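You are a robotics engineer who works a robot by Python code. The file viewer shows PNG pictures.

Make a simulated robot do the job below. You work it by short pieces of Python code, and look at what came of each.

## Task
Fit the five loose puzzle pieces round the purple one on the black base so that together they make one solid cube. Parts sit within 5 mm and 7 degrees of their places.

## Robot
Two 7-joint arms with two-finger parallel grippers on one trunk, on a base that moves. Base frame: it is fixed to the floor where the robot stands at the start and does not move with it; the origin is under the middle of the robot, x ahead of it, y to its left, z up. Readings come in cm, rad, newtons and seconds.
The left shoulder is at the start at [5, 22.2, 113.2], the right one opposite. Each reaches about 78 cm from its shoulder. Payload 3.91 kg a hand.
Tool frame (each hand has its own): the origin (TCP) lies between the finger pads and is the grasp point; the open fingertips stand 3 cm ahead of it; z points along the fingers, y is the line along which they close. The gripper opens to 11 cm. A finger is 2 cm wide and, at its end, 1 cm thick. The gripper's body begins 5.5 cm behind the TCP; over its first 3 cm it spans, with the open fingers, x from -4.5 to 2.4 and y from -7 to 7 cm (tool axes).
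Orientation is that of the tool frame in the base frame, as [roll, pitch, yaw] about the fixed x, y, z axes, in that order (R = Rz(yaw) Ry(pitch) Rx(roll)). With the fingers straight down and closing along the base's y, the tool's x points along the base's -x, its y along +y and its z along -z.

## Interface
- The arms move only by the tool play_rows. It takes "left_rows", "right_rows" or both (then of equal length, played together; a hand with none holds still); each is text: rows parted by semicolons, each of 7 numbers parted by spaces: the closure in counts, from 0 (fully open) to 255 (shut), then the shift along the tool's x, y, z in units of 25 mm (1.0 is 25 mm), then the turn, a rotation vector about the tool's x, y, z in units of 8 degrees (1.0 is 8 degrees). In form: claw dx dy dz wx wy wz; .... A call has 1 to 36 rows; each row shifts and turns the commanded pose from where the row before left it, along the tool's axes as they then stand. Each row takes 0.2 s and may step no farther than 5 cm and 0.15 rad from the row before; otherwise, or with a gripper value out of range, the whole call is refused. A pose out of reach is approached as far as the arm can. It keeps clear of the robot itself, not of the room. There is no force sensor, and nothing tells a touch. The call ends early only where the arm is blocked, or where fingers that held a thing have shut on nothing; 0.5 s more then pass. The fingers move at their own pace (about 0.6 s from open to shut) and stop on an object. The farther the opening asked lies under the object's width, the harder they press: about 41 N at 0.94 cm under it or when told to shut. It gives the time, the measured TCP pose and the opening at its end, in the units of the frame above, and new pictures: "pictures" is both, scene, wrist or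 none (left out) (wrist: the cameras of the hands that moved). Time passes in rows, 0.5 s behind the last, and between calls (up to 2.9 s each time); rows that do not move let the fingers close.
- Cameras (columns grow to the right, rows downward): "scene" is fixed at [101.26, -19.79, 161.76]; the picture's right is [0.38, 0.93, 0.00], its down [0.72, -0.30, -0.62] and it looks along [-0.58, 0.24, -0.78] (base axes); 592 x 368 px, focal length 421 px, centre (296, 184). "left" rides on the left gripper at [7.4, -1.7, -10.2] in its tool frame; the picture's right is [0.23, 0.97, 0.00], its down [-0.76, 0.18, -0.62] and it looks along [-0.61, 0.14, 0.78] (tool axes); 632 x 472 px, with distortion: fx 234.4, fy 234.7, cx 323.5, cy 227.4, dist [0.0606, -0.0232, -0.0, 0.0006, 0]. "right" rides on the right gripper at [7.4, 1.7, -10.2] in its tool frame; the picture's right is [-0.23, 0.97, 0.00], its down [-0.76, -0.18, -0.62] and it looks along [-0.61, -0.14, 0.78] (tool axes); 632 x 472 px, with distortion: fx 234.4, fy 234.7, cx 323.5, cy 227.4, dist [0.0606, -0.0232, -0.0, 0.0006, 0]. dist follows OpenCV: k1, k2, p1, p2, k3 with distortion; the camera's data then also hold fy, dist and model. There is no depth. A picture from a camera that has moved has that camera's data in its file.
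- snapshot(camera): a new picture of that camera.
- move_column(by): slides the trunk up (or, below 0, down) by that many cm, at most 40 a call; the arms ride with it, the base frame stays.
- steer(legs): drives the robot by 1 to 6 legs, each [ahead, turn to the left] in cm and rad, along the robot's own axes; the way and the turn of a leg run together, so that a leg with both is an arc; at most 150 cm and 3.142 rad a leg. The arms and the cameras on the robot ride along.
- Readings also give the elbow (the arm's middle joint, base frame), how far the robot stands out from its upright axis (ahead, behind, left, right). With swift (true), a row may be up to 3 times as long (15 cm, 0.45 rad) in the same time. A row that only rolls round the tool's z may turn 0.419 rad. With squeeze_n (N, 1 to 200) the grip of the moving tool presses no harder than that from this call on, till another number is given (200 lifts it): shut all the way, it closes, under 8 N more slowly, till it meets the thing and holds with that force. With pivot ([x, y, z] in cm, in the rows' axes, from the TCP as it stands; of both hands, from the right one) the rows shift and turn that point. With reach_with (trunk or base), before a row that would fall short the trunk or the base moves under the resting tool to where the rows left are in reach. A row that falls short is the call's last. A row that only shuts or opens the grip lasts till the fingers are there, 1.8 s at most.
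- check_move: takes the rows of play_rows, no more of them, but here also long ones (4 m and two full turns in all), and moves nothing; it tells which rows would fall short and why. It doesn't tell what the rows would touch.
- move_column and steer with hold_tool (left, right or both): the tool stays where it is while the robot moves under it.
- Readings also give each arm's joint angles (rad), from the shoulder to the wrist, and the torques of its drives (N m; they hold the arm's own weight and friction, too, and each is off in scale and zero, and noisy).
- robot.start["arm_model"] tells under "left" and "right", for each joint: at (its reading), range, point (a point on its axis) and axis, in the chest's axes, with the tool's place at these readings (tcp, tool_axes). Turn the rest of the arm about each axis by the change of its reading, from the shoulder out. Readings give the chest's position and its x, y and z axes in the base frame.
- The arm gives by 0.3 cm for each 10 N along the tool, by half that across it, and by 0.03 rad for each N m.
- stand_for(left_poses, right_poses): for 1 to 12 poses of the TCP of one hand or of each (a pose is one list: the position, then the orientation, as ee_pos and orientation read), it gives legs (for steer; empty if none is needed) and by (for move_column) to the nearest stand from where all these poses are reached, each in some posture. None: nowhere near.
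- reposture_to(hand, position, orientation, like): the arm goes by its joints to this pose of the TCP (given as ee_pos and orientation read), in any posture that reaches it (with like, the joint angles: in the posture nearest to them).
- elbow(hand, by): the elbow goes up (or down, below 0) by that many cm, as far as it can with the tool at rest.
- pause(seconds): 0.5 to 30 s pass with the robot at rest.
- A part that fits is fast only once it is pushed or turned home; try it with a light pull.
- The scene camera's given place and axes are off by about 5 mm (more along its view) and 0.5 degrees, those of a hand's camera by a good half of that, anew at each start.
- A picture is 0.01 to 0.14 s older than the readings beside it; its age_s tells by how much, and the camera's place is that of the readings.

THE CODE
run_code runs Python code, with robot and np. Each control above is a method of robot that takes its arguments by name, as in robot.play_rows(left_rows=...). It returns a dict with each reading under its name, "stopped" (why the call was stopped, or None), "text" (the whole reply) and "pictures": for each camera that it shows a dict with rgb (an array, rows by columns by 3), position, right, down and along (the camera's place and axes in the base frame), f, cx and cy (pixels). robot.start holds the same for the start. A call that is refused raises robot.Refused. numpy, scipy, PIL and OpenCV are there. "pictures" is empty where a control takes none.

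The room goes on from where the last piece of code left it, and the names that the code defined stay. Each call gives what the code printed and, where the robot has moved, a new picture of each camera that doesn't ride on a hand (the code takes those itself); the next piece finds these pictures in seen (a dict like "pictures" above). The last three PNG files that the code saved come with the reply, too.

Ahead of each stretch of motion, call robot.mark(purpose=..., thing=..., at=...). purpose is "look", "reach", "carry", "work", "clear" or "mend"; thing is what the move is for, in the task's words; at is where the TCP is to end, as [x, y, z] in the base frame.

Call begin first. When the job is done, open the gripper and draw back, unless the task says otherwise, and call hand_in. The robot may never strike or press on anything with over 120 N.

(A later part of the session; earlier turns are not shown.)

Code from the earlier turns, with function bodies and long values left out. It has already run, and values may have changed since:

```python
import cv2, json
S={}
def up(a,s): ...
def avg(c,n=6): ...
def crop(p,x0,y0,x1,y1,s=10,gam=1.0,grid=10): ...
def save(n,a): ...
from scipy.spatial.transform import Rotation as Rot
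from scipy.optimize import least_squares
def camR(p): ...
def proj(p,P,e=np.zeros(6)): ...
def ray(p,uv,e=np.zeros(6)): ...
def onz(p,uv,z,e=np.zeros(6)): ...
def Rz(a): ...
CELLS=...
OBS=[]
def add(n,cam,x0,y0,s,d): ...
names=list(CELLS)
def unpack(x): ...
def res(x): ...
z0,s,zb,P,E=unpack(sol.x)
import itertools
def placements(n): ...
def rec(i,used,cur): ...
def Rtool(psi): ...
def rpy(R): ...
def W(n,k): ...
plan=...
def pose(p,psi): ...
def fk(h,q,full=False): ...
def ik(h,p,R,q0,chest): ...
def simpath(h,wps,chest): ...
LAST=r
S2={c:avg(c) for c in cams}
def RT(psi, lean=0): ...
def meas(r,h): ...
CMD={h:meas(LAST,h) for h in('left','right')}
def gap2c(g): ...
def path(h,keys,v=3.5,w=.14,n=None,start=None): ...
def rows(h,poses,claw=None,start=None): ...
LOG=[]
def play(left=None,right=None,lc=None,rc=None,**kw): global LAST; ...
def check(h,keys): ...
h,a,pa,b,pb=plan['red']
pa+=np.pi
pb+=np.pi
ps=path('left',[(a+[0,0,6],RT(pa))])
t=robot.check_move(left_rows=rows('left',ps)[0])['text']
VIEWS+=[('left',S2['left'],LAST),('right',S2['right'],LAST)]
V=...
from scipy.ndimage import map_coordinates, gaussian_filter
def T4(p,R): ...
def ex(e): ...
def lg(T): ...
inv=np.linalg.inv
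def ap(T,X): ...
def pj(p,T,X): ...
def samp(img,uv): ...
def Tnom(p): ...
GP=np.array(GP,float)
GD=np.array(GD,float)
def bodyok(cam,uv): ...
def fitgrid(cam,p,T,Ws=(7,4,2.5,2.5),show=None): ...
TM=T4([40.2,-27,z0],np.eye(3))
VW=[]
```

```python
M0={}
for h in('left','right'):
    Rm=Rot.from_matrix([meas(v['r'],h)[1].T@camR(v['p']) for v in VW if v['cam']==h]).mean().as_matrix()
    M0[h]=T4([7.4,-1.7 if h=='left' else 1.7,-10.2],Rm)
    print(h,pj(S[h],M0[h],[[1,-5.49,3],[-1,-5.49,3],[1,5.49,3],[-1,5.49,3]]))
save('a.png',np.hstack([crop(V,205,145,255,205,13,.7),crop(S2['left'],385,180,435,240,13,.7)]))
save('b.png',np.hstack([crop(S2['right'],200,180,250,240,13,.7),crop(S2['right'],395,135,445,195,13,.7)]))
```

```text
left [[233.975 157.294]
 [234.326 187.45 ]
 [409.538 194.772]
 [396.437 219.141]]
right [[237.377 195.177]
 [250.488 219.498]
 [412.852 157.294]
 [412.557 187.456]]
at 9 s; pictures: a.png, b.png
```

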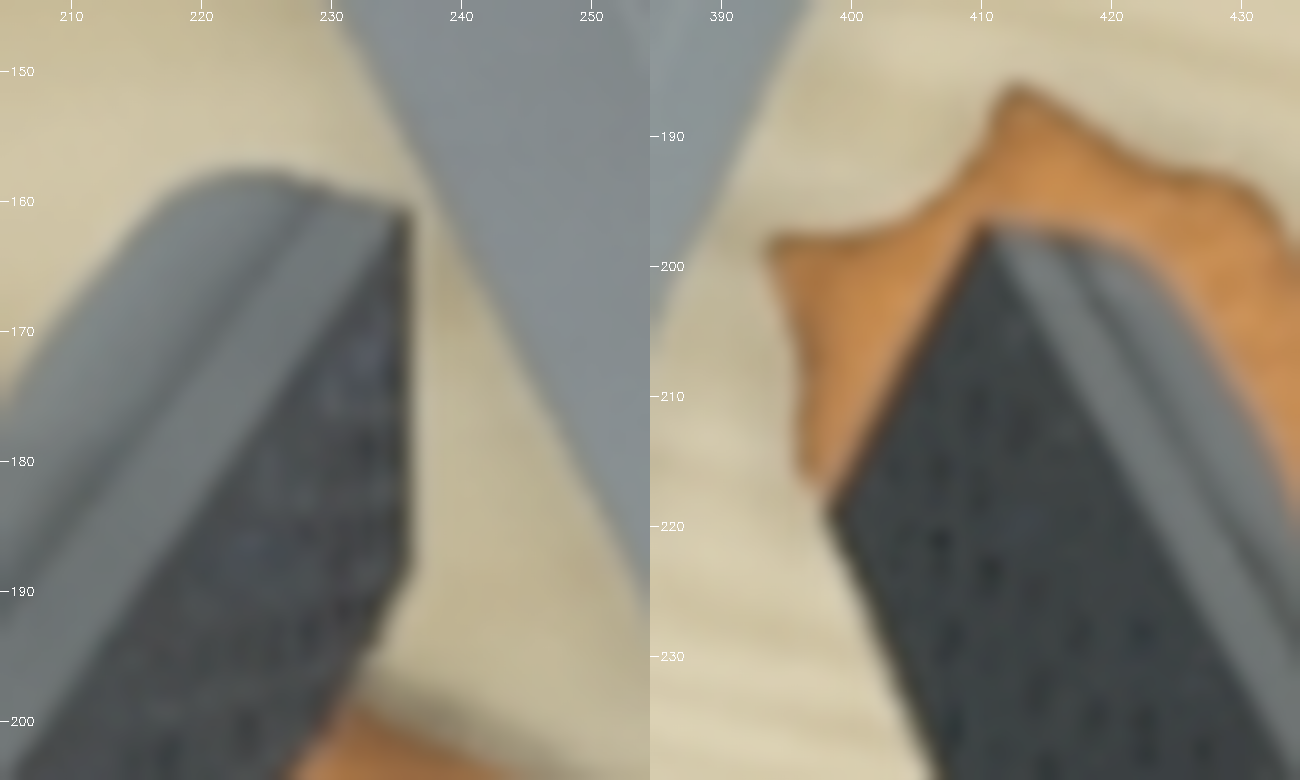

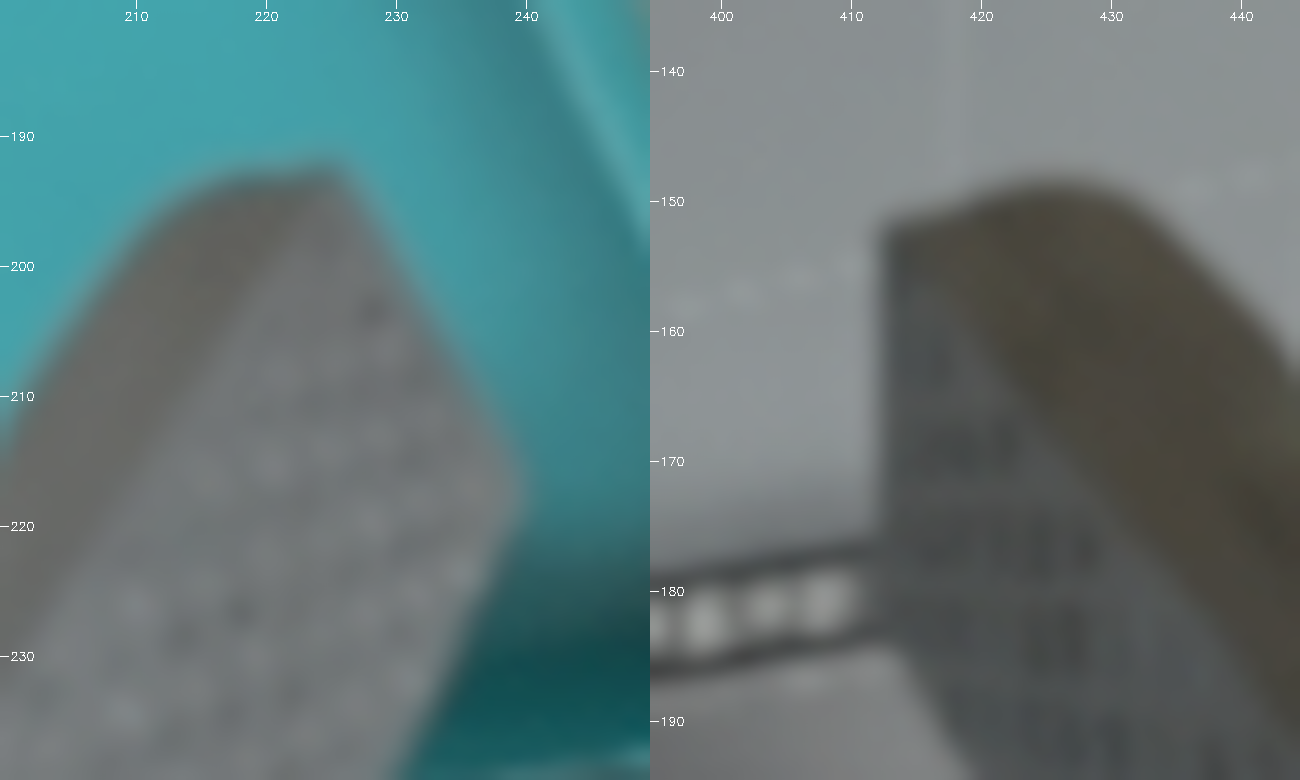

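```python
FT={'left':np.array([(236.6,161.15),(236.8,188.85),(410.6,196.8),(398.6,219.4)]),'right':np.array([(226.2,192.1),(241,217.7),(412.7,151.9),(412.4,182.3)])}
def handeye(verbose=True):
    global M,TM,HS
    hv=[v for v in VW if v['cam']!='scene' and not v.get('skip')]
    def un(x): return {'left':M0['left']@ex(x[:6]),'right':M0['right']@ex(x[6:12])},T4(x[12:15],Rz(x[15])),x[16],x[17],x[18]
    def f(x):
        M,TM,w,tz,sc=un(x); r=[]
        for i,v in enumerate(hv):
            T=v['T'].copy(); T[:3,3]*=sc
            e=lg(inv(T4(*meas(v['r'],v['cam'])))@TM@T@inv(M[v['cam']]))
            far=v['T'][2,3]>35
            r+=list(e[:3]/(.1 if far else .06))+list(e[3:]/(.002 if far else .0013))
        for h in M: r+=list((pj(S[h],M[h],[[w,-5.495,tz],[-w,-5.495,tz],[w,5.495,tz],[-w,5.495,tz]])-FT[h]).ravel()/.4)
        for o in(0,6): r+=list(x[o:o+3]/.3)+list(x[o+3:o+6]/.005)
        r+=[(tz-3)/.07,(sc-1)/.002]
        return np.array(r)
    so=least_squares(f,np.r_[np.zeros(12),40.2,-27,84.3,0,.92,3,1]); M,TM,w,tz,sc=un(so.x); HS=so
    if verbose:
        print('L',so.x[:3],np.degrees(so.x[3:6]),'R',so.x[6:9],np.degrees(so.x[9:12])); print('mat',so.x[12:15],np.degrees(so.x[15]),w,tz,sc)
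        for v in hv:
            e=lg(inv(T4(*meas(v['r'],v['cam'])))@TM@v['T']@inv(M[v['cam']])); print(' ',v['cam'],e[:3],np.degrees(e[3:]))
        print(so.fun[6*len(hv):6*len(hv)+16]*.4)
handeye()
from scipy.spatial import ConvexHull
from matplotlib.path import Path as MP
```

```text
L [-0.097 -0.118 -0.149] [-0.132 -0.135  0.243] R [0.318 0.132 0.846] [ 0.094  0.118 -0.068]
mat [ 40.359 -26.908  83.503] 0.04092516742901874 0.9475403638797953 2.9707318565961858 0.9990812911266198
  left [ 0.108 -0.049  0.008] [-0.02  -0.062  0.038]
  right [-0.032  0.109 -0.085] [-0.002  0.054 -0.045]
  left [ 0.132 -0.022 -0.099] [-0.012  0.021 -0.042]
  right [ 0.042  0.152 -0.041] [ 0.045 -0.03  -0.088]
  left [ 0.093 -0.057  0.001] [ 0.021  0.023 -0.002]
[ 0.146 -0.156  0.215  0.217 -0.026  0.08  -0.349  0.304  0.382  0.19  -0.463 -0.712 -0.037 -0.022 -0.101  0.489]
Traceback (most recent call last):
  File "code15", line 26, in <module>
    from matplotlib.path import Path as MP
ModuleNotFoundError: No module named 'matplotlib'
at 9 s; pictures: none, as the robot has not moved
```

```python
from scipy.spatial import ConvexHull
SG=np.array(list(itertools.product([-1,1],repeat=3)))
VS=np.repeat(SG,3,0); VC=np.tile(1-np.eye(3),(8,1))
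GEO=np.array([2.76,.02,.1])  # pitch, inset of outer faces, chamfer
_vc={}
def verts(n,geo=None):
    s_,g,c=GEO if geo is None else geo
    if n not in _vc:
        C=CELLS[n]; A=[];B=[]
        for k in C:
            free=np.array([[tuple(np.array(k)+sg[a]*np.eye(3,dtype=int)[a]) not in C for a in range(3)] for sg in VS])
            A.append(np.array(k)+.5+.5*VS); B.append(VS*free)
        _vc[n]=(np.array(A),np.array(B))
    A,B=_vc[n]; return A*s_-B*g-VS*VC*c
def hulls(p,T,n):
    out=[]
    for vv in verts(n):
        if ap(inv(T),vv)[:,2].min()<1: out.append(None); continue
        u=pj(p,T,vv); out.append((u,ConvexHull(u)))
    return out
def inside(h,u,m=0): return (u@h.equations[:,:2].T+h.equations[:,2]).max(1)<m
def fingerh(cam,p,gap):
    if cam=='scene': return []
    o=[]
    for sg in(-1,1):
        X=[(x,sg*(gap/2+y),z) for x in(-1.03,1.03) for y in(0,1.1) for z in(3.05,-5.5)]; o.append(ConvexHull(pj(p,M[cam],X)))
        X=[(x,sg*(gap/2+y),z) for x in(-1.1,1.1) for y in(0,1.9) for z in(1,-5.5)]; o.append(ConvexHull(pj(p,M[cam],X)))
    return o
COL={'red':(170,30,42),'green':(35,125,45),'blue':(35,70,160),'yellow':(195,165,25),'purple':(100,60,150),'white':(200,200,195)}
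def chroma(c): return c-c.mean(-1,keepdims=True)
def silh(v,n,Tn,others={},Wn=3,step=2.5):
    """Tn: piece in mat frame"""
    p=v['p'];cam=v['cam'];img=p['rgb'].astype(float); T=inv(Tn)@v['T']; hs=hulls(p,T,n); rec=[]
    for ci,hh in enumerate(hs):
        if hh is None: continue
        u,hl=hh
        for (i,j),eq in zip(hl.simplices,hl.equations):
            L=np.linalg.norm(u[i]-u[j])
            if L<4: continue
            k=max(1,int((L-3)/step))
            for t in (1.5+(np.arange(k)+.5)/k*(L-3))/L: rec.append((ci,i,j,t,*(u[i]*(1-t)+u[j]*t),*eq[:2]))
    if not rec: return None
    rec=np.array(rec); u=rec[:,4:6]; nn=rec[:,6:8]; ci=rec[:,0].astype(int)
    ok=bodyok(cam,u)&(u[:,0]>5)&(u[:,1]>5)&(u[:,0]<img.shape[1]-5)&(u[:,1]<img.shape[0]-5)
    for k,hh in enumerate(hs):
        if hh: ok&=~((ci!=k)&(inside(hh[1],u,.3)|inside(hh[1],u+2.5*nn,.3)))
    if cam!='scene':
        for fh in fingerh(cam,p,v['r'][cam+'_finger_gap']): ok&=~inside(fh,u,2)
    vv=verts(n); X=ap(Tn,vv[ci,rec[:,1].astype(int)]*(1-rec[:,3:4])+vv[ci,rec[:,2].astype(int)]*rec[:,3:4])
    for m,Tm in others.items():
        if m==n: continue
        o=ap(inv(Tm),v['T'][:3,3]); D=ap(inv(Tm),X)-o
        for k in CELLS[m]:
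            lo=np.array(k)*GEO[0]-.05; hi=lo+GEO[0]+.1; t1=(lo-o)/D; t2=(hi-o)/D
            ta=np.minimum(t1,t2).max(1); tb=np.maximum(t1,t2).min(1); ok&=~((ta<tb)&(ta<.995))
    offs=np.arange(-Wn-2.5,Wn+2.51,.25); tt=np.c_[-nn[:,1],nn[:,0]]
    C=np.mean([samp(img,u[:,None]+a_*tt[:,None]+offs[None,:,None]*nn[:,None]) for a_ in(-1,0,1)],0)
    cd=chroma(np.array(COL[n],float)); cd/=np.linalg.norm(cd)
    if n=='white': g=C.min(-1)
    else: g=chroma(C)@cd
    gr=-gaussian_filter(g,(0,2),order=(0,0)); gr=np.gradient(gr,axis=1)[:,10:-10]; j=gr.argmax(1)+10; I=np.arange(len(j))
    cin=C[I,j-9]; cout=C[I,j+9]; dv=cin-cout
    if n!='white':
        dv=chroma(dv); ok&=(chroma(cin)@cd>.85*np.linalg.norm(chroma(cin),axis=1))
    win=C[I[:,None],j[:,None]+np.arange(-9,10)]
    al=((win-cout[:,None])*dv[:,None]).sum(-1)/((dv**2).sum(-1)[:,None]+1e-6)
    off=offs[j-9]+.25*(al.sum(1)-.5)
    ok&=(g[I,j-9]-g[I,j+9]>22)&(j>10)&(j<len(offs)-11)&(np.abs(off-offs[j])<.8)
    return rec[ok,:4],(u+off[:,None]*nn)[ok],nn[ok]
def sres(v,n,Tn,ob,geo=None):
    rec,m,nn=ob; vv=verts(n,geo); ci=rec[:,0].astype(int)
    X=vv[ci,rec[:,1].astype(int)]*(1-rec[:,3:4])+vv[ci,rec[:,2].astype(int)]*rec[:,3:4]
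    return ((pj(v['p'],inv(Tn)@v['T'],X)-m)*nn).sum(1)
def overlay(v,poses,box,sc=6,gam=.8,col=(255,255,0)):
    a=crop(v['p'],*box,sc,gam).copy()
    for n,Tn in poses.items():
        for hh in hulls(v['p'],inv(Tn)@v['T'],n):
            if hh: cv2.polylines(a,[((hh[0][hh[1].vertices]-box[:2])*sc*16-8).astype(np.int32)],True,col,1,cv2.LINE_AA,4)
    return a
# start values from the hand-picked corners
vi={'scene':0,'left':1,'right':2}; PZ={}
for n in names:
    f=lambda x:np.concatenate([pj(S[c],VW[vi[c]]['T'],Rz(x[2])@(k*2.76)+np.r_[x[:2],x[3] if n=='purple' else 0])[0]-uv for m,c,k,uv in OBS if m==n])
    x=least_squares(f,np.r_[P[n][:2]-[40.2,-27],P[n][2],.7]).x; PZ[n]=T4(np.r_[x[:2],x[3] if n=='purple' else 0],Rz(x[2]))
def fitall(pairs,fitgeo=True,its=(3,2,2),free_z=('purple',)):
    global GEO
    ns=sorted({n for v,n in pairs})
    for Wn in its:
        obs=[(v,n,silh(v,n,PZ[n],{**PZ,**v.get('poses',{})},Wn)) for v,n in pairs]; obs=[o for o in obs if o[2] is not None and len(o[2][0])]
        def Tn(x,n):
            i=ns.index(n); e=x[3+4*i:7+4*i]; return PZ[n]@ex(np.r_[e[:2],e[3] if n in free_z else 0,0,0,e[2]])
        def f(x):
            g=GEO+x[:3] if fitgeo else GEO
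            return np.concatenate([sres(v,n,Tn(x,n),ob,g) for v,n,ob in obs]+[x*.01,[(g[2]-.1)*5]])
        so=least_squares(f,np.zeros(3+4*len(ns)),loss='cauchy',f_scale=.4)
        for n in ns: PZ[n]=Tn(so.x,n)
        if fitgeo: GEO=GEO+so.x[:3]
    print('geo',GEO,'rms',np.median(np.abs(so.fun))*1.48,len(so.fun))
    for n in ns: print(n,PZ[n][:3,3],np.degrees(lg(PZ[n])[5]))
fitall([(v,n) for v in VW for n in names])
save('a.png',overlay(VW[5],PZ,(255,80,480,270),6)); save('b.png',overlay(VW[0],PZ,(190,120,450,350),5)); save('c.png',overlay(VW[3],PZ,(100,50,410,240),5))
```

```text
geo [2.795 0.028 0.087] rms 0.10262581731540767 851
blue [14.866  9.676  0.   ] -43.66843676705689
green [11.689 38.578  0.   ] -11.13654840199311
purple [15.707 17.263  0.809] -2.4106249561326334
red [23.753 46.373  0.   ] -28.172884822284725
white [ 0.096 44.726  0.   ] 9.103131008546033
yellow [27.495  2.214  0.   ] 14.912112028593723
at 9 s; pictures: a.png, b.png, c.png
```

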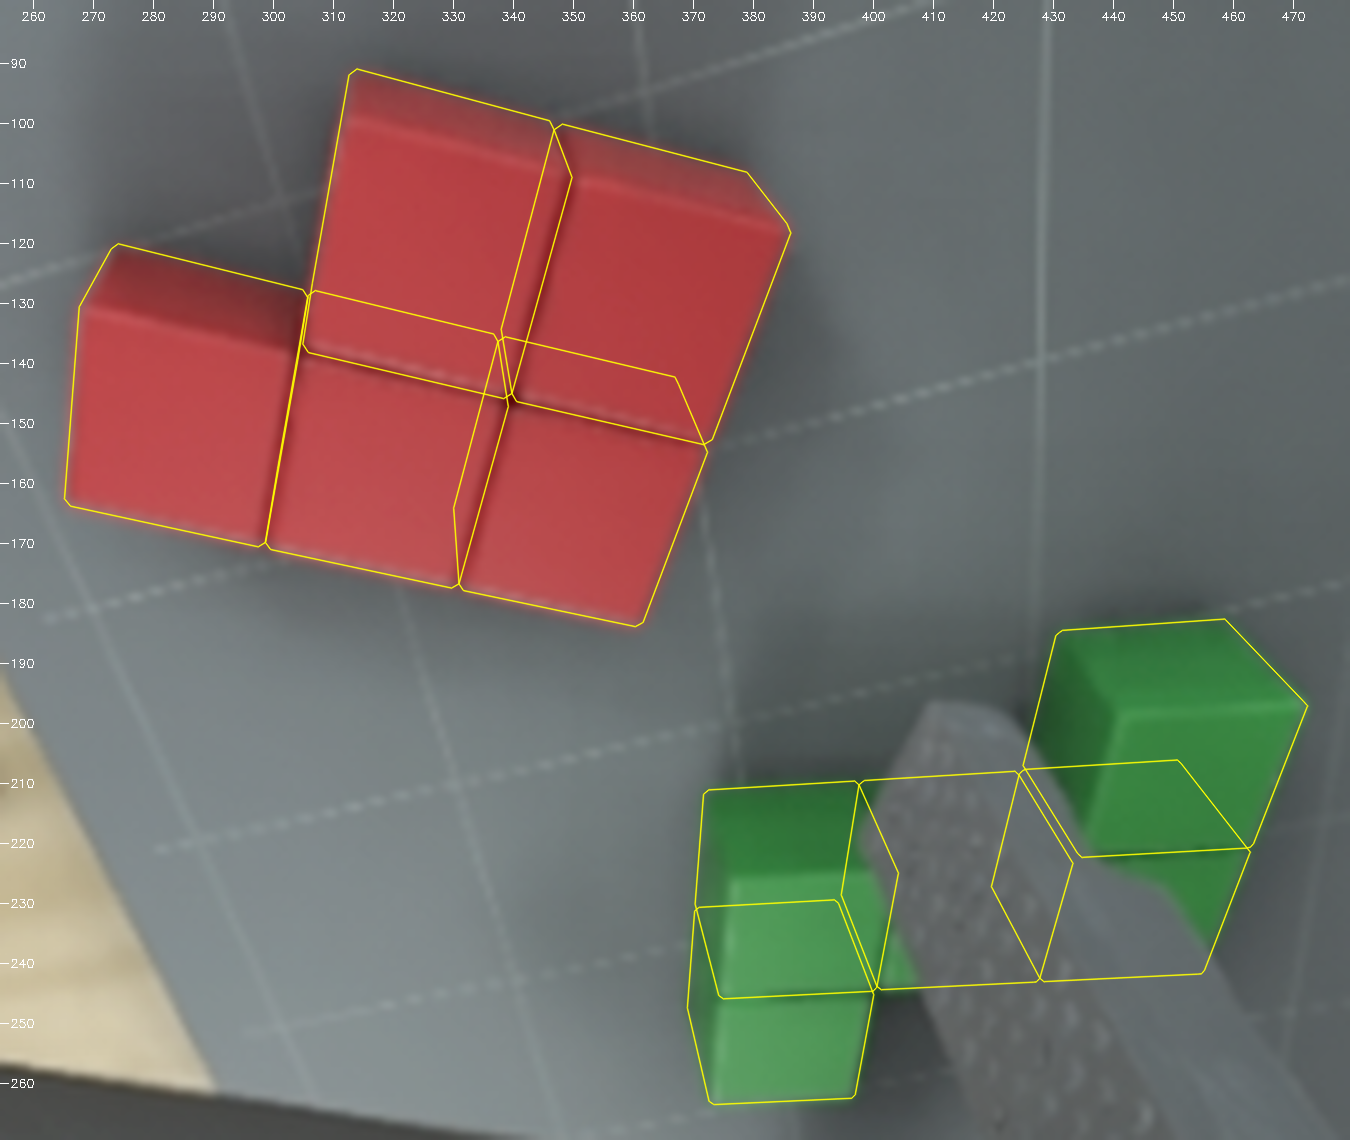

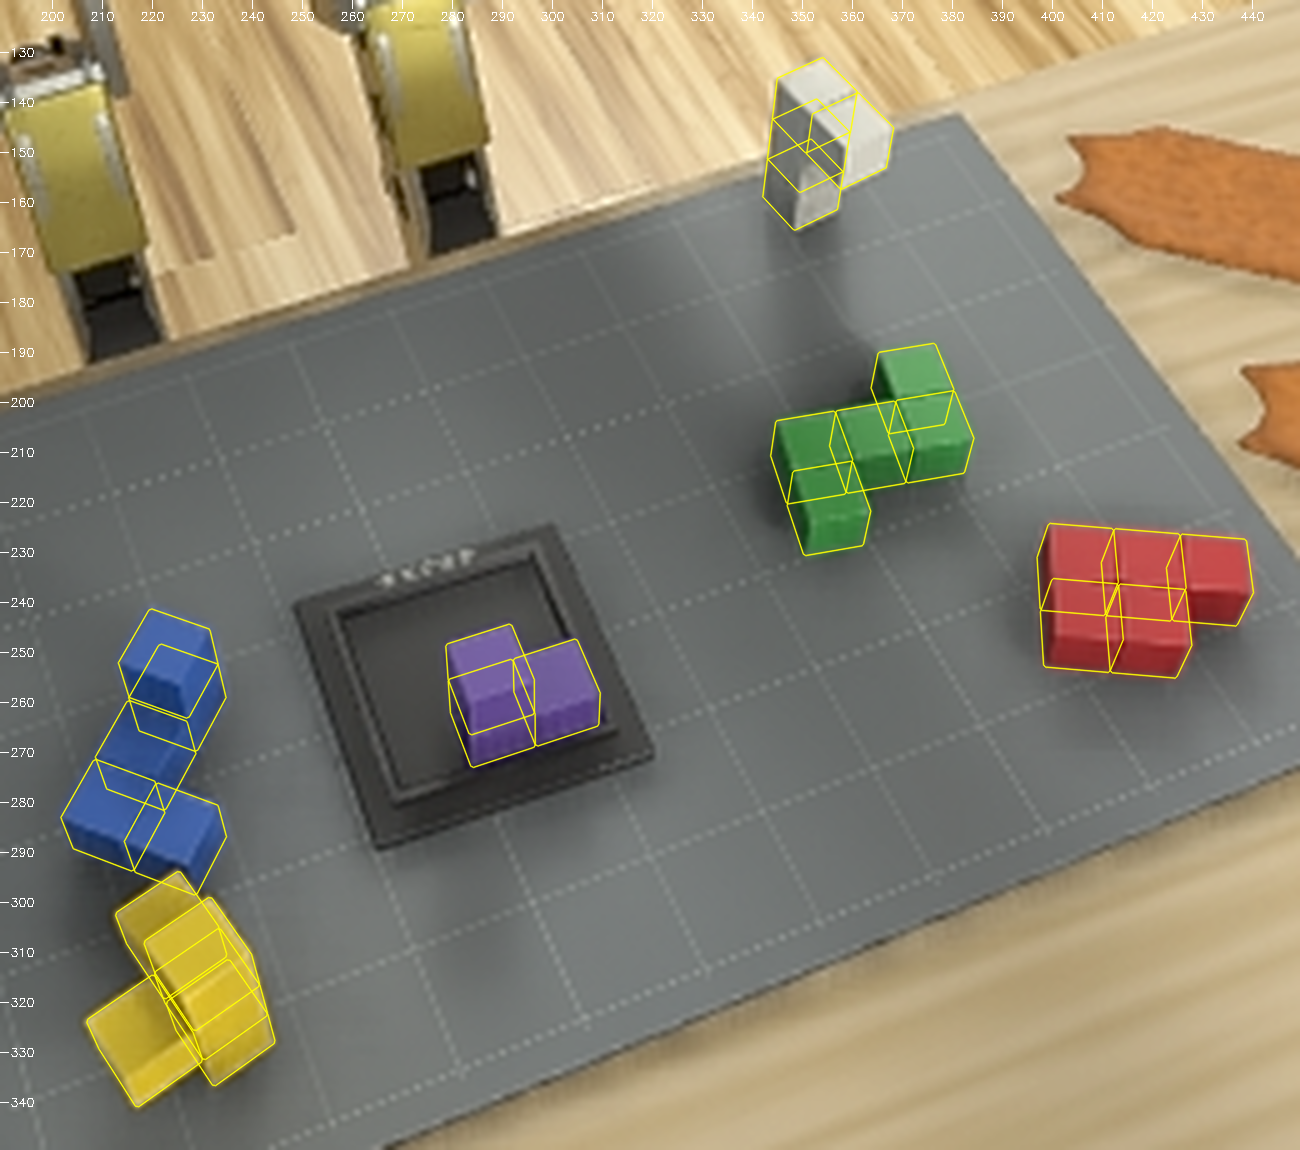

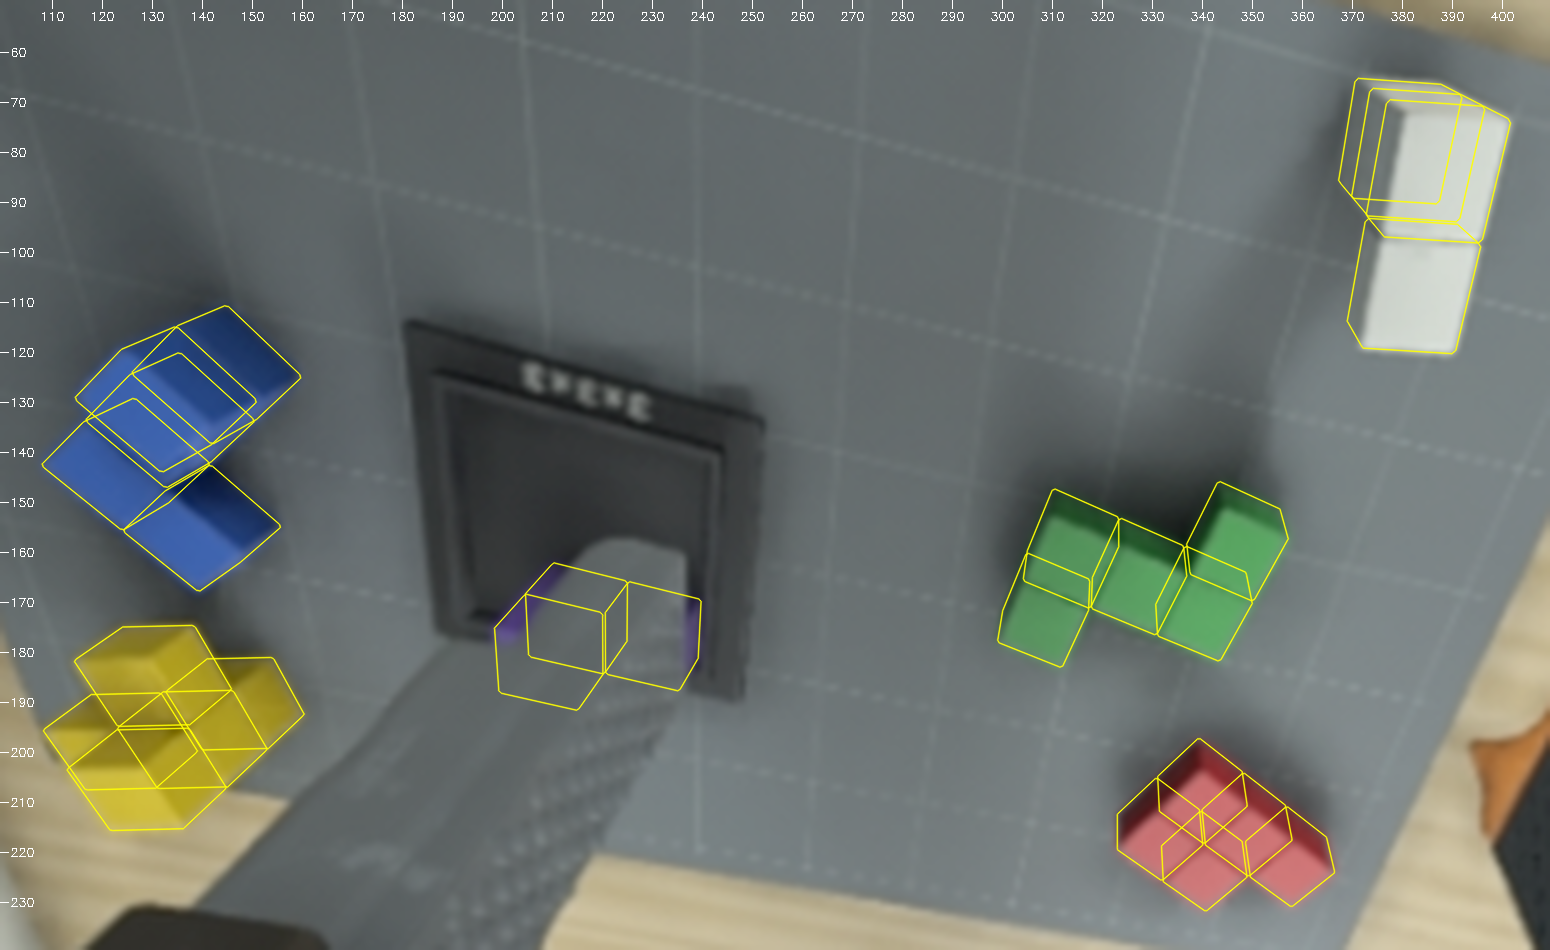

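```python
def basewire(v,box,sc,gam=.45,cl=.15,wd=.5,hr=.6,out=2.2):
    a=crop(v['p'],*box,sc,gam).copy(); T=inv(PZ['purple'])@v['T']
    for e_,z,col in((cl,0,(255,0,0)),(cl,hr,(0,255,0)),(cl+wd,hr,(0,255,255)),(out,0,(255,255,0))):
        c=np.array([(-e_,-e_,z),(8.4+e_,-e_,z),(8.4+e_,8.4+e_,z),(-e_,8.4+e_,z),(-e_,-e_,z)])
        for i in range(4):
            for q in pj(v['p'],T,np.linspace(c[i],c[i+1],12)): cv2.circle(a,tuple(((q-box[:2])*sc).astype(int)),2,col,-1)
    return a
save('a.png',basewire(VW[5],(550,65,632,215),8))
save('b.png',basewire(VW[0],(245,220,325,295),14))
```

```text
at 9 s; pictures: a.png, b.png
```

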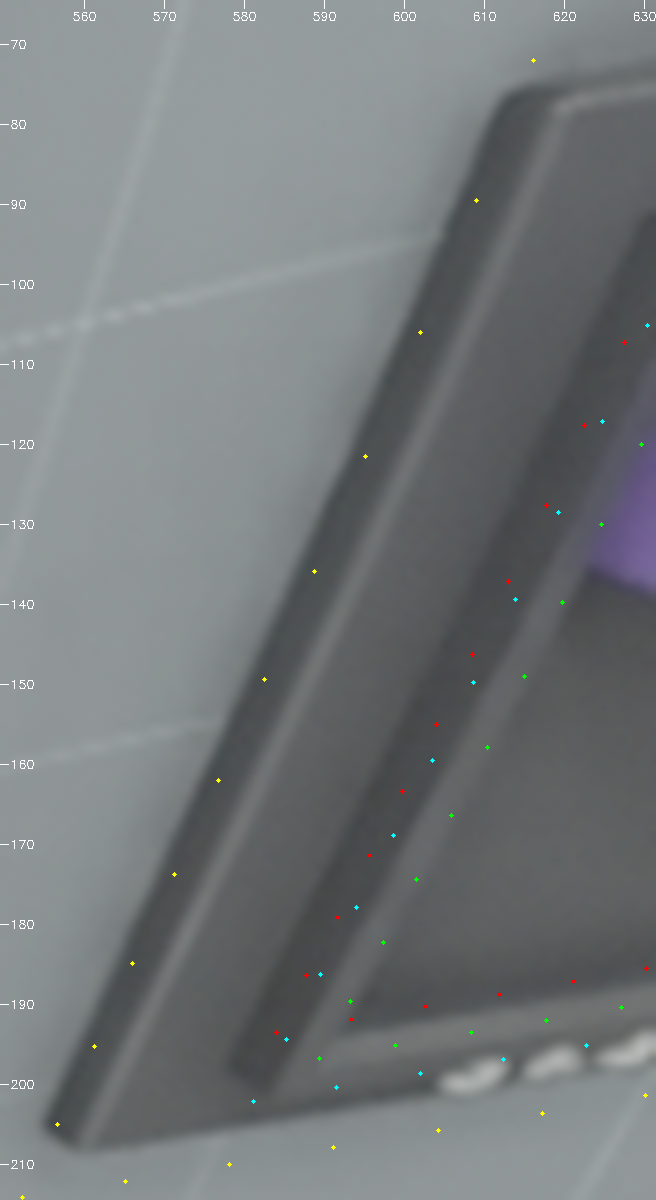

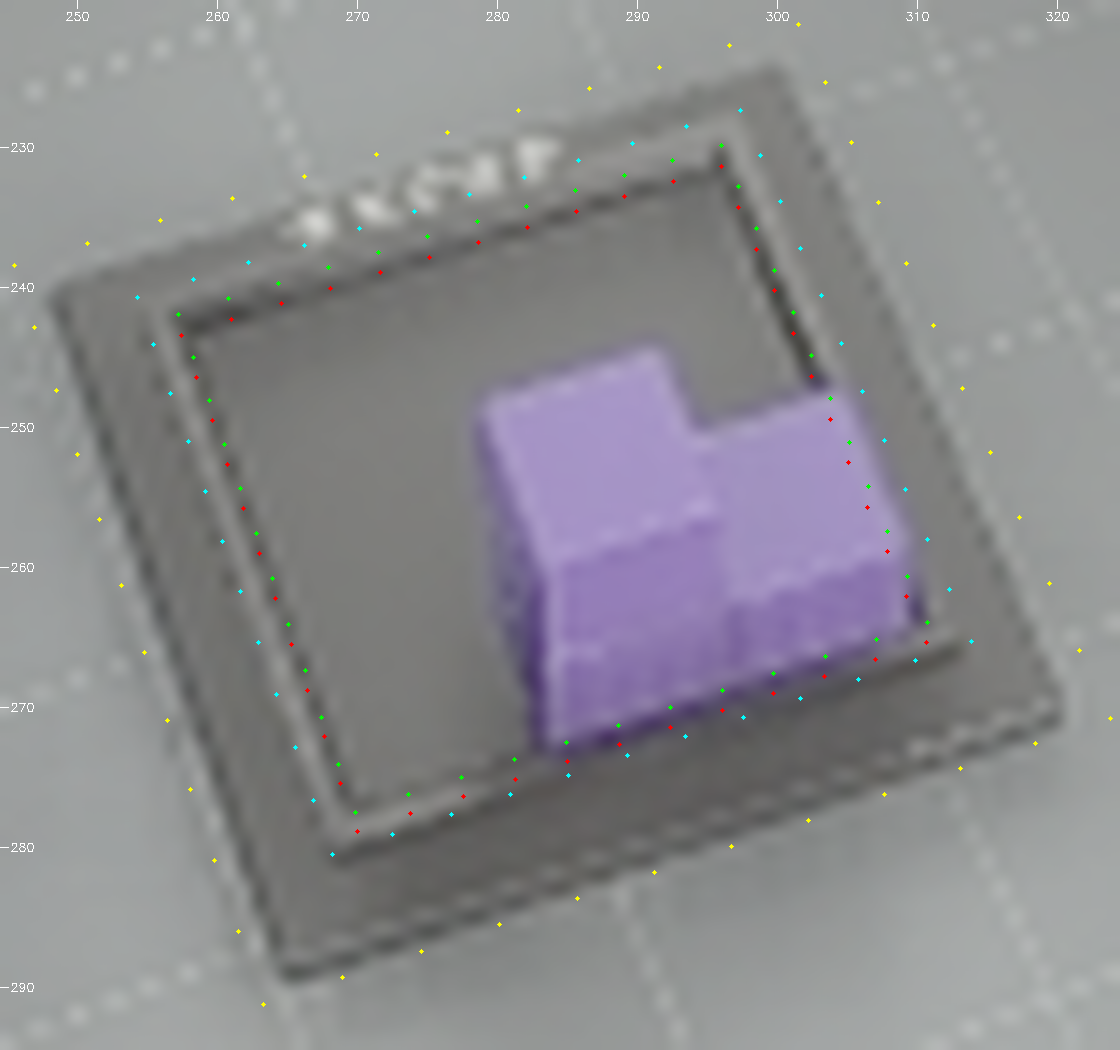

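```python
GEO=np.array([2.8,.03,.09]); s=2.8
def toolmat(v): return v['T']@inv(M[v['cam']])
OFF={}
def setoff(v):
    h=v['cam']; Tw=TM@toolmat(v); OFF[h]=(CMD[h][0]-Tw[:3,3],CMD[h][1]@Tw[:3,:3].T)
    print(' cmd-true',OFF[h][0],np.degrees(Rot.from_matrix(OFF[h][1]).as_rotvec()))
def goal(h,Tm,dz=0):
    Tw=TM@Tm; return (Tw[:3,3]+OFF[h][0]+[0,0,dz],OFF[h][1]@Tw[:3,:3])
def look(h,n=6,keep=True,show=None):
    p=avg(h,n); T,ob=fitgrid(h,p,inv(TM)@T4(*meas(LAST,h))@M[h],Ws=(5,3,2.5),show=show)
    v=dict(cam=h,p=p,r=LAST,T=T,ob=ob,cmd=CMD[h])
    if keep: VW.append(v)
    setoff(v); return v
setoff(VW[5])
GR={'red':T4([1.65,4.2,3.95],RT(np.pi))}
g=goal('left',PZ['red']@GR['red']); print(g)
ps=path('left',[(g[0]+[0,0,3],g[1]),g],v=2.)
robot.mark(purpose='reach',thing='red puzzle piece',at=g[0].tolist())
n=len(ps)
play(left=ps+[g,g],lc=[gap2c(10)]*(n+1)+[255])
v=look('left'); save('a.png',overlay(v,{'red':PZ['red']},(200,80,450,270),5))
```

```text
cmd-true [-0.026 -0.011 -0.106] [ 0.225 -0.093 -0.08 ]
(array([67.489, 22.396, 87.346]), array([[ 0.881, -0.473,  0.002],
       [-0.473, -0.881,  0.004],
       [-0.   , -0.004, -1.   ]]))
left pos [68.11 22.98 89.5 ] err [0.621 0.584 2.154] rot err deg [-1.309 -1.019  0.415] gap 0.02 
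  q [1.653, 0.372, -2.025, 0.794, -1.201, 1.306, -0.126] tau [15.18, -1.39, 3.29, -1.16, 0.08, -0.37, 0.03]
stopped: stopped in row 8 (left hand): the arm was blocked; the commanded pose is now the measured one t 11.5 chest [7.5, 0.11, 113.3]
 grid left n 95 / 96 rms 0.130 sd [0.008 0.008 0.006 0.    0.    0.   ]
 cmd-true [-0.083  0.084 -0.003] [-0.044 -0.005 -0.1  ]
at 11 s; pictures: scene, a.png
```

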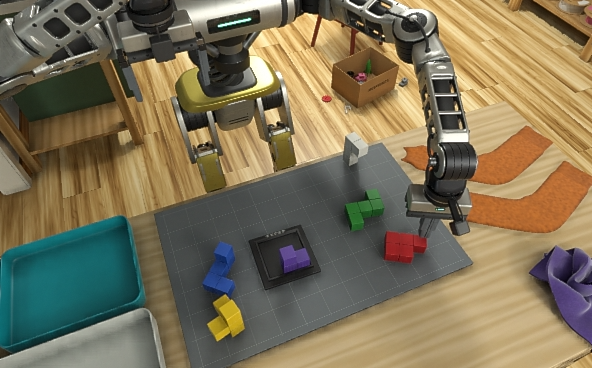

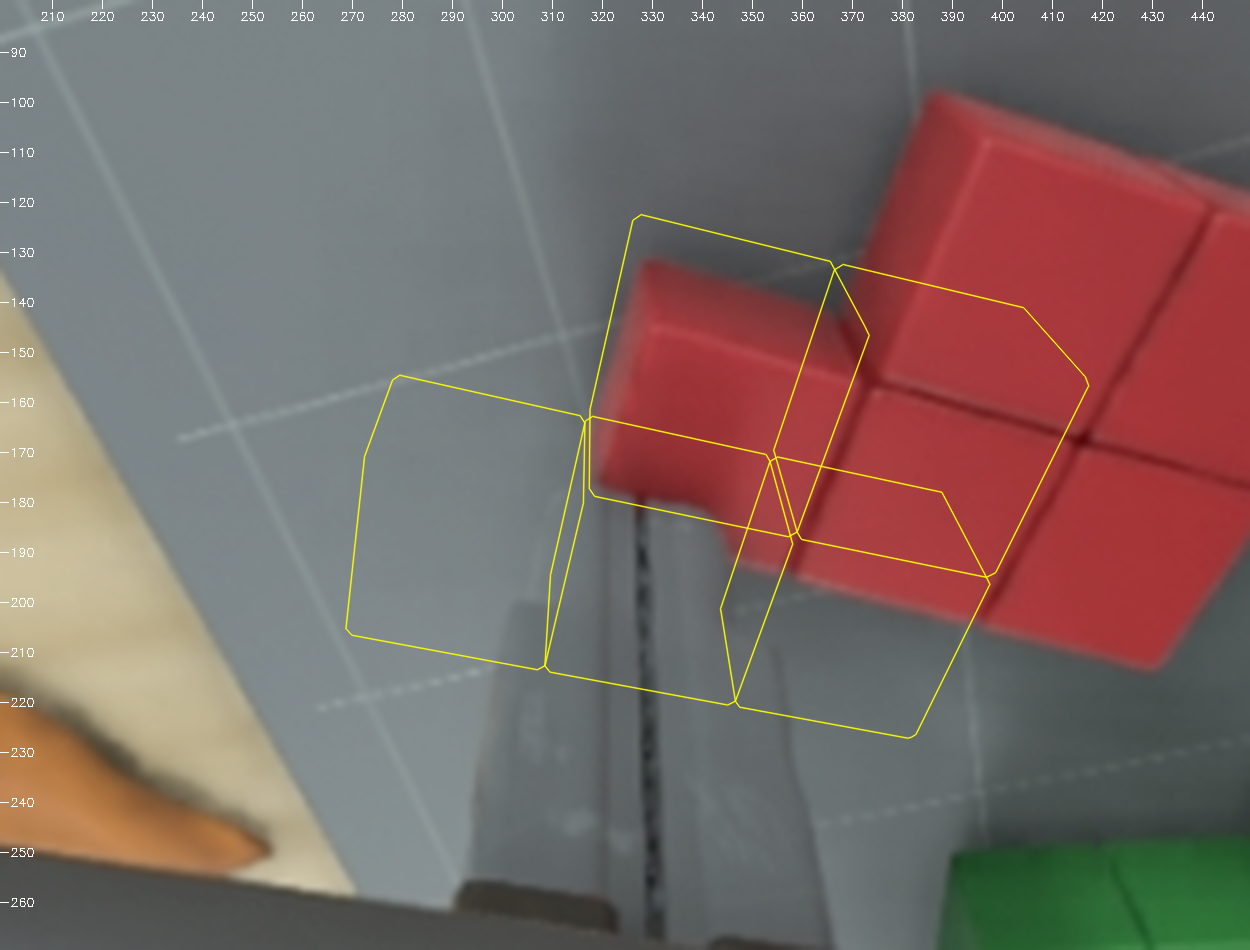

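```python
print(LAST['text']); print(rows('left',ps+[g,g],[23]*(n+1)+[255],start=LOG[0][1])[0])
def frompts(v,pts,T0,dof=(0,1,5)):
    K=np.array(list(pts))*s; U=np.array(list(pts.values()))
    def mk(x): e=np.zeros(6); e[list(dof)]=x; return T0@ex(e)
    so=least_squares(lambda x:(pj(v['p'],inv(mk(x))@v['T'],K)-U).ravel(),np.zeros(len(dof))); print(so.fun); return mk(so.x)
RED0=PZ['red'].copy()
PZ['red']=frompts(v,{(1,1,1):(200+1082/5,80+440/5),(1,2,1):(200+873/5,80+380/5),(0,0,1):(200+1160/5,80+672/5),(2,2,1):(200+985/5,80+138/5)},RED0)
fitall([(v,'red')],fitgeo=False)
print(lg(inv(RED0)@PZ['red'])); print('tool in old red',(inv(RED0)@toolmat(v))[:3,3],'hover',(inv(RED0)@toolmat(VW[5]))[:3,3])
save('a.png',overlay(v,{'red':PZ['red']},(250,60,520,290),5))
```

```text
clock: 11.5
left_ee_pos: [68.11, 22.98, 89.5]
left_orientation: [3.134, -0.026, -0.485]
left_finger_gap: 0.02
left_joint angles: [1.653, 0.372, -2.025, 0.794, -1.201, 1.306, -0.126]
left_joint torques: [15.18, -1.39, 3.29, -1.16, 0.08, -0.37, 0.03]
left_elbow: [40.77, 31.23, 114.61]
right_ee_pos: [37.03, -17.0, 116.6]
right_orientation: [3.141, 0.0, -3.139]
right_finger_gap: 10.99
right_joint angles: [1.962, 0.805, -1.164, 2.061, -0.953, 2.005, -1.686]
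right_joint torques: [8.03, -2.31, 4.29, -3.47, -0.11, -0.09, 0.12]
right_elbow: [32.35, -42.5, 122.39]
left joints allow a turn about the tool's z of: [2.793, -3.142]
trunk travel left (down, up): [-37.5, 10.7]
robot x, y, heading: [7.49, -0.35, 0.002]
stands out: [70.2, 29.3, 38.3, 49.2]
chest position: [7.5, 0.11, 113.3]
chest axes: [[1.0, 0.0013, 0.0008], [-0.0013, 1.0, 0.0002], [-0.0008, -0.0002, 1.0]]
stopped in row 8 (left hand): the arm was blocked; the commanded pose is now the measured one
23 0.02058 -0.03958 0.22787 0.00446 -0.00043 0.00636; 23 0.03655 -0.07009 0.45673 0.00892 -0.00086 0.01272; 23 0.03206 -0.06051 0.68735 0.01338 -0.00129 0.01908; 23 0.00196 -0.00075 0.68989 0.00355 -0.00034 0.00506; 23 0.00019 0.00195 0.46157 0.00000 0.00000 0.00000; 23 0.00010 0.00098 0.23123 0.00000 0.00000 0.00000; 23 0.00000 0.00000 0.00000 0.00000 0.00000 -0.00000; 255 0.00000 0.00000 0.00000 0.00000 0.00000 0.00000
[ 0.458  0.868 -0.22   1.119  0.328  0.975 -0.446 -1.955]
geo [2.8  0.03 0.09] rms 0.1171127955657291 147
red [24.06  42.968  0.   ] -31.33916856820986
[ 1.878 -2.857  0.     0.     0.    -0.055]
tool in old red [2.018 4.95  6.001] hover [ 1.425  3.762 10.836]
at 11 s; pictures: a.png
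```

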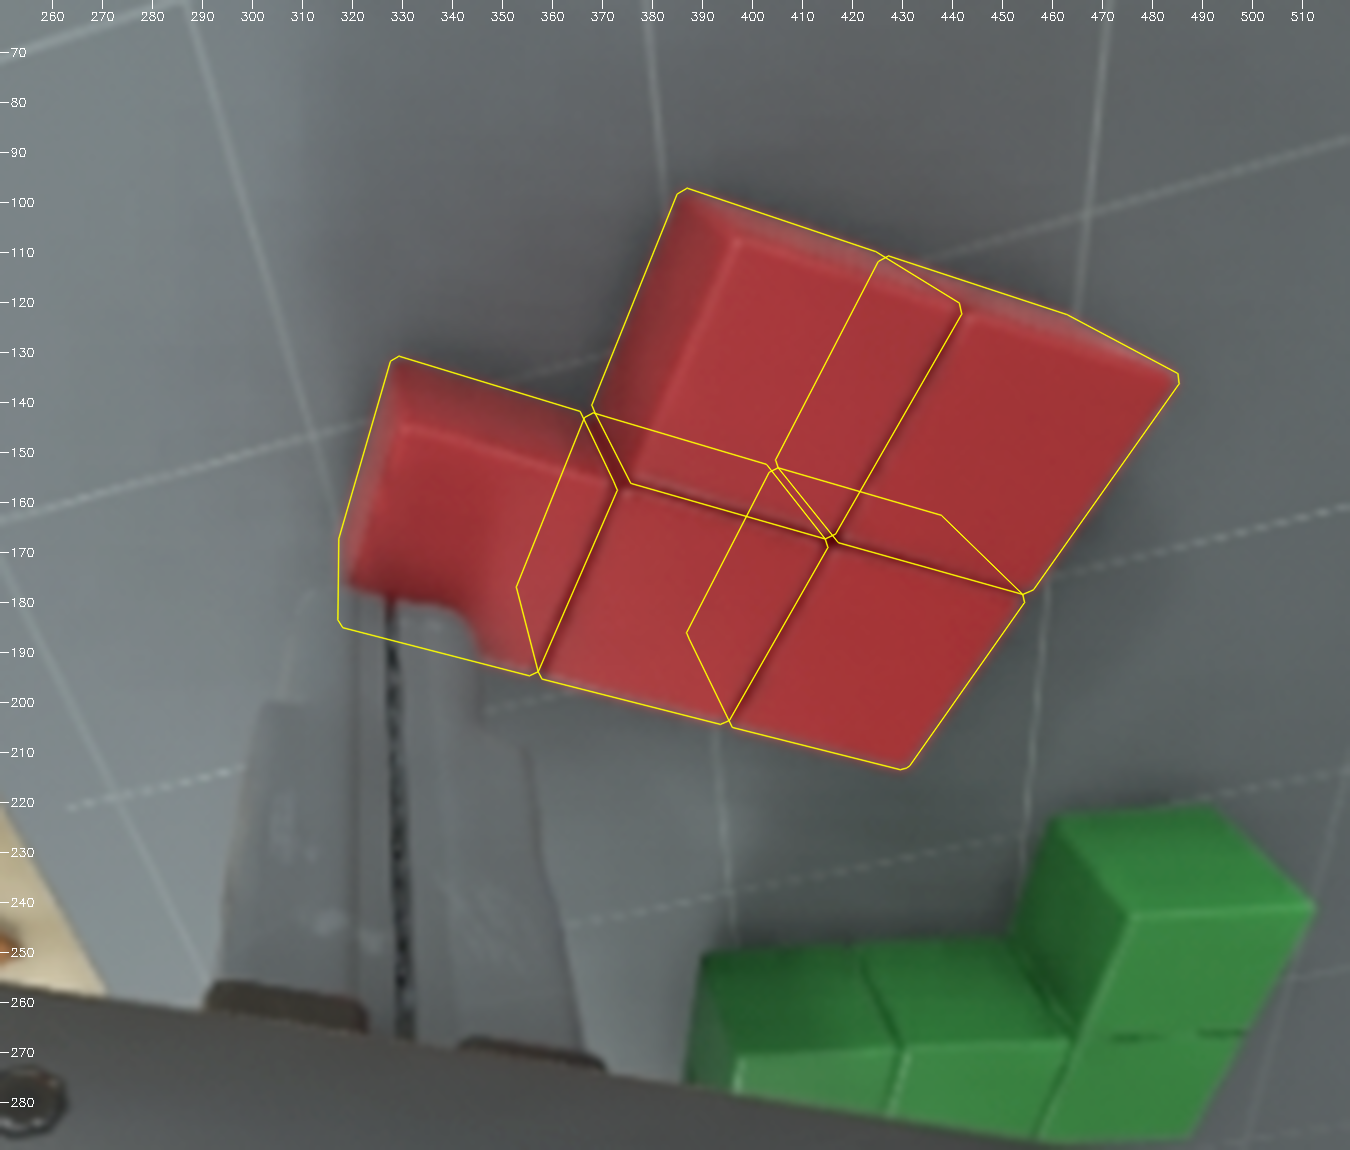

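```python
g=goal('left',PZ['red']@GR['red'],dz=3.0); print(g[0])
ps=path('left',[(CMD['left'][0]+[0,0,1.2],CMD['left'][1]),g],v=1.5)
robot.mark(purpose='mend',thing='red puzzle piece',at=g[0].tolist())
play(left=ps,lc=[255,255]+[23]*(len(ps)-2))
v=look('left'); print('tool in red',lg(inv(GR['red'])@inv(PZ['red'])@toolmat(v)))
save('a.png',overlay(v,{'red':PZ['red']},(200,80,450,270),5))
```

```text
[67.897 18.892 90.449]
left pos [67.87 18.8  90.44] err [-0.027 -0.092 -0.009] rot err deg [-0.15   0.191 -0.114] gap 9.98 
  q [1.66, 0.281, -2.012, 0.77, -1.203, 1.351, -0.122] tau [18.83, 0.01, 3.84, -1.16, 0.01, -0.16, 0.04]
stopped: None t 13.1 chest [7.48, -0.0, 113.31]
 grid left n 113 / 116 rms 0.134 sd [0.007 0.009 0.004 0.    0.    0.   ]
 cmd-true [-0.144  0.129  0.113] [ 0.072 -0.157 -0.003]
tool in red [ 0.075  0.007 -2.884 -0.003 -0.001  0.002]
at 13 s; pictures: scene, a.png
```

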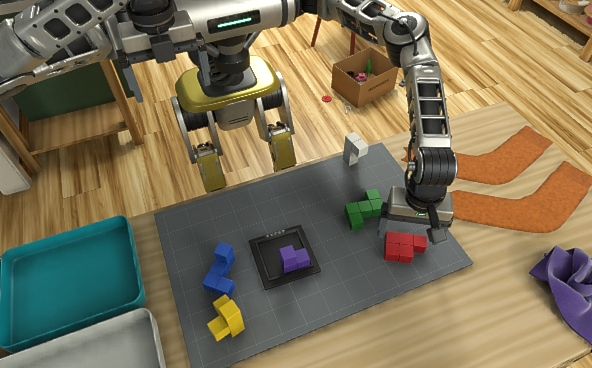

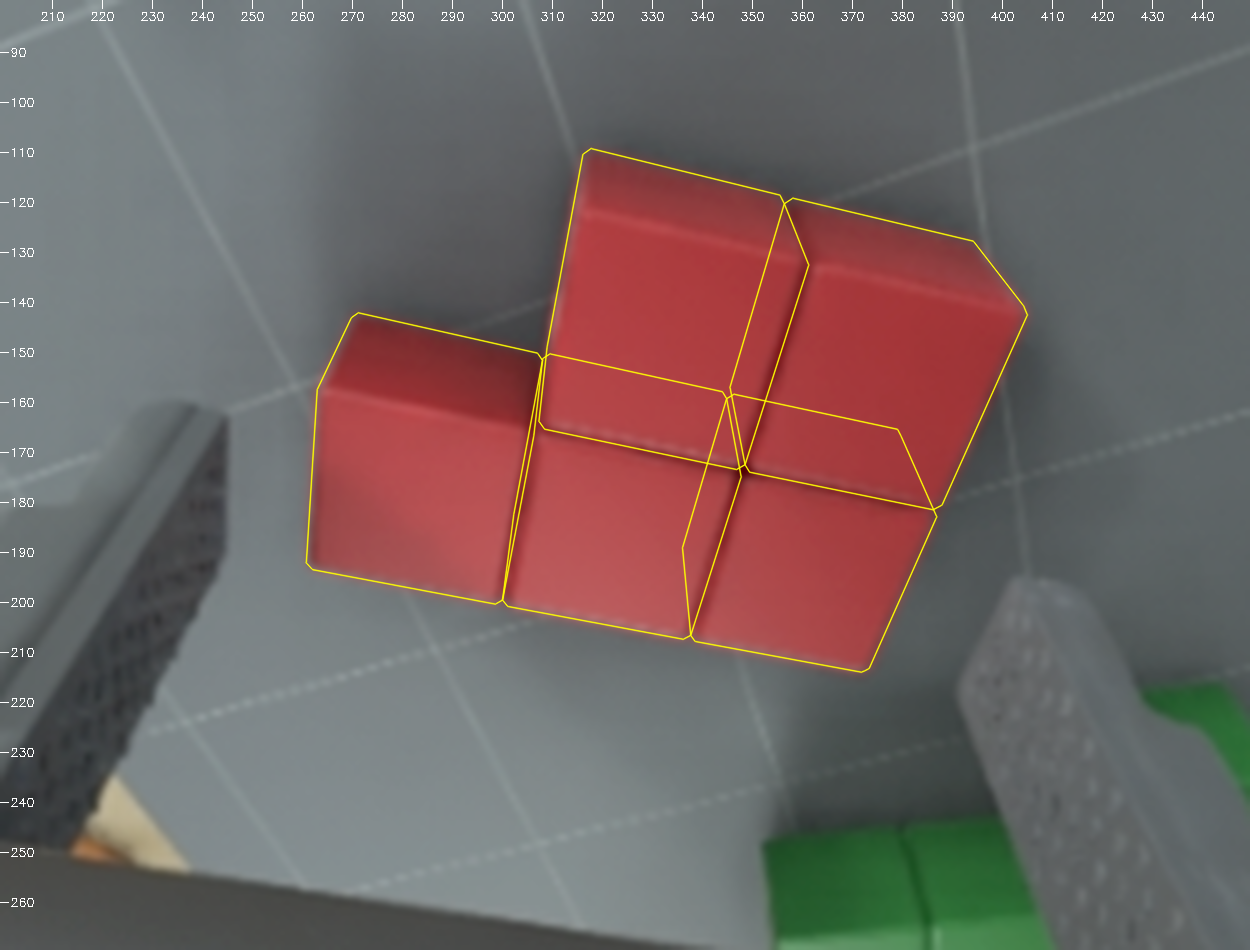

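```python
def fit1(v,n,T0,dof=(0,1,5),its=(4,2,2),others=None,prior=None,c=None):
    c=np.mean(CELLS[n],0)*s+s/2 if c is None else c; Cc=T4(c,np.eye(3)); x=np.zeros(len(dof))
    def mk(x): e=np.zeros(6); e[list(dof)]=x; return T0@Cc@ex(e)@inv(Cc)
    vs=v if isinstance(v,list) else [v]
    for Wn in its:
        obs=[(u,silh(u,n,mk(x),PZ if others is None else others,Wn)) for u in vs]; obs=[o for o in obs if o[1] is not None and len(o[1][0])]
        if sum(len(o[1][0]) for o in obs)<12: print(n,'NOT FOUND'); return None
        so=least_squares(lambda x:np.concatenate([sres(u,n,mk(x),ob) for u,ob in obs]+[x*(.01 if prior is None else .2/np.array(prior))]),x,loss='cauchy',f_scale=.4); x=so.x
    e=np.zeros(6); e[list(dof)]=x; sd=np.zeros(6); rms=np.median(np.abs(so.fun))*1.48; sd[list(dof)]=np.sqrt(np.diag(inv(so.jac.T@so.jac)))*rms
    print(' fit',n,'n',len(so.fun)-len(dof),'rms %.2f'%rms,'d',e[:3],np.degrees(e[3:]),'sd',sd[:3],np.degrees(sd[3:]))
    return mk(x) if rms<.5 else None
def still(v,n,tol=.2):
    T=fit1(v,n,PZ[n]); return T is not None and np.linalg.norm(lg(inv(PZ[n])@T)[:3])<tol
v=look('left',3,keep=False)
if still(v,'red'):
    g=goal('left',PZ['red']@GR['red'])
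    robot.mark(purpose='reach',thing='red puzzle piece',at=g[0].tolist())
    r=play(left=path('left',[g],v=1.0))
    v=look('left',3); e=lg(inv(GR['red'])@inv(PZ['red'])@toolmat(v)); print(e)
    if not r['stopped'] and still(v,'red') and np.abs(e[:3]).max()<.3:
        play(left=[g],lc=255); v=look('left',keep=False); Tr=fit1(v,'red',PZ['red'],dof=range(6))
save('a.png',overlay(v,{'red':PZ['red']},(200,80,450,270),5))
```

```text
grid left n 114 / 117 rms 0.135 sd [0.007 0.009 0.004 0.    0.    0.   ]
 cmd-true [-0.143  0.128  0.113] [ 0.076 -0.153 -0.003]
 fit red n 141 rms 0.11 d [-0.003 -0.006  0.   ] [ 0.     0.    -0.005] sd [0.001 0.001 0.   ] [0.    0.    0.023]
left pos [67.9  18.8  87.46] err [ 0.064 -0.137 -0.106] rot err deg [-0.27   0.339 -0.211] gap 9.98 
  q [1.6, 0.267, -2.016, 0.737, -1.216, 1.307, -0.134] tau [18.35, 0.14, 3.6, -1.02, -0.04, -0.15, 0.1]
stopped: None t 14.4 chest [7.49, -0.0, 113.31]
 grid left n 80 / 81 rms 0.133 sd [0.007 0.008 0.004 0.    0.    0.   ]
 cmd-true [-0.206  0.123  0.208] [ 0.195 -0.311  0.123]
[ 0.051 -0.037  0.095 -0.003 -0.001  0.002]
 fit red n 153 rms 0.11 d [-0.006 -0.005  0.   ] [ 0.     0.    -0.021] sd [0.001 0.001 0.   ] [0.    0.    0.018]
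left pos [67.9  18.81 87.46] err [ 0.064 -0.127 -0.106] rot err deg [-0.27   0.339 -0.211] gap 8.25 
  q [1.6, 0.267, -2.016, 0.738, -1.216, 1.307, -0.134] tau [18.26, -0.08, 3.75, -1.51, 0.05, -0.07, 0.04]
stopped: None t 15.4 chest [7.49, -0.0, 113.31]
 grid left n 83 / 83 rms 0.123 sd [0.006 0.007 0.004 0.    0.    0.   ]
 cmd-true [-0.197  0.115  0.204] [ 0.199 -0.31   0.132]
 fit red n 127 rms 0.06 d [-0.02   0.002 -0.03 ] [-0.346  0.397  0.105] sd [0.001 0.001 0.002] [0.048 0.071 0.029]
at 15 s; pictures: scene, a.png
```

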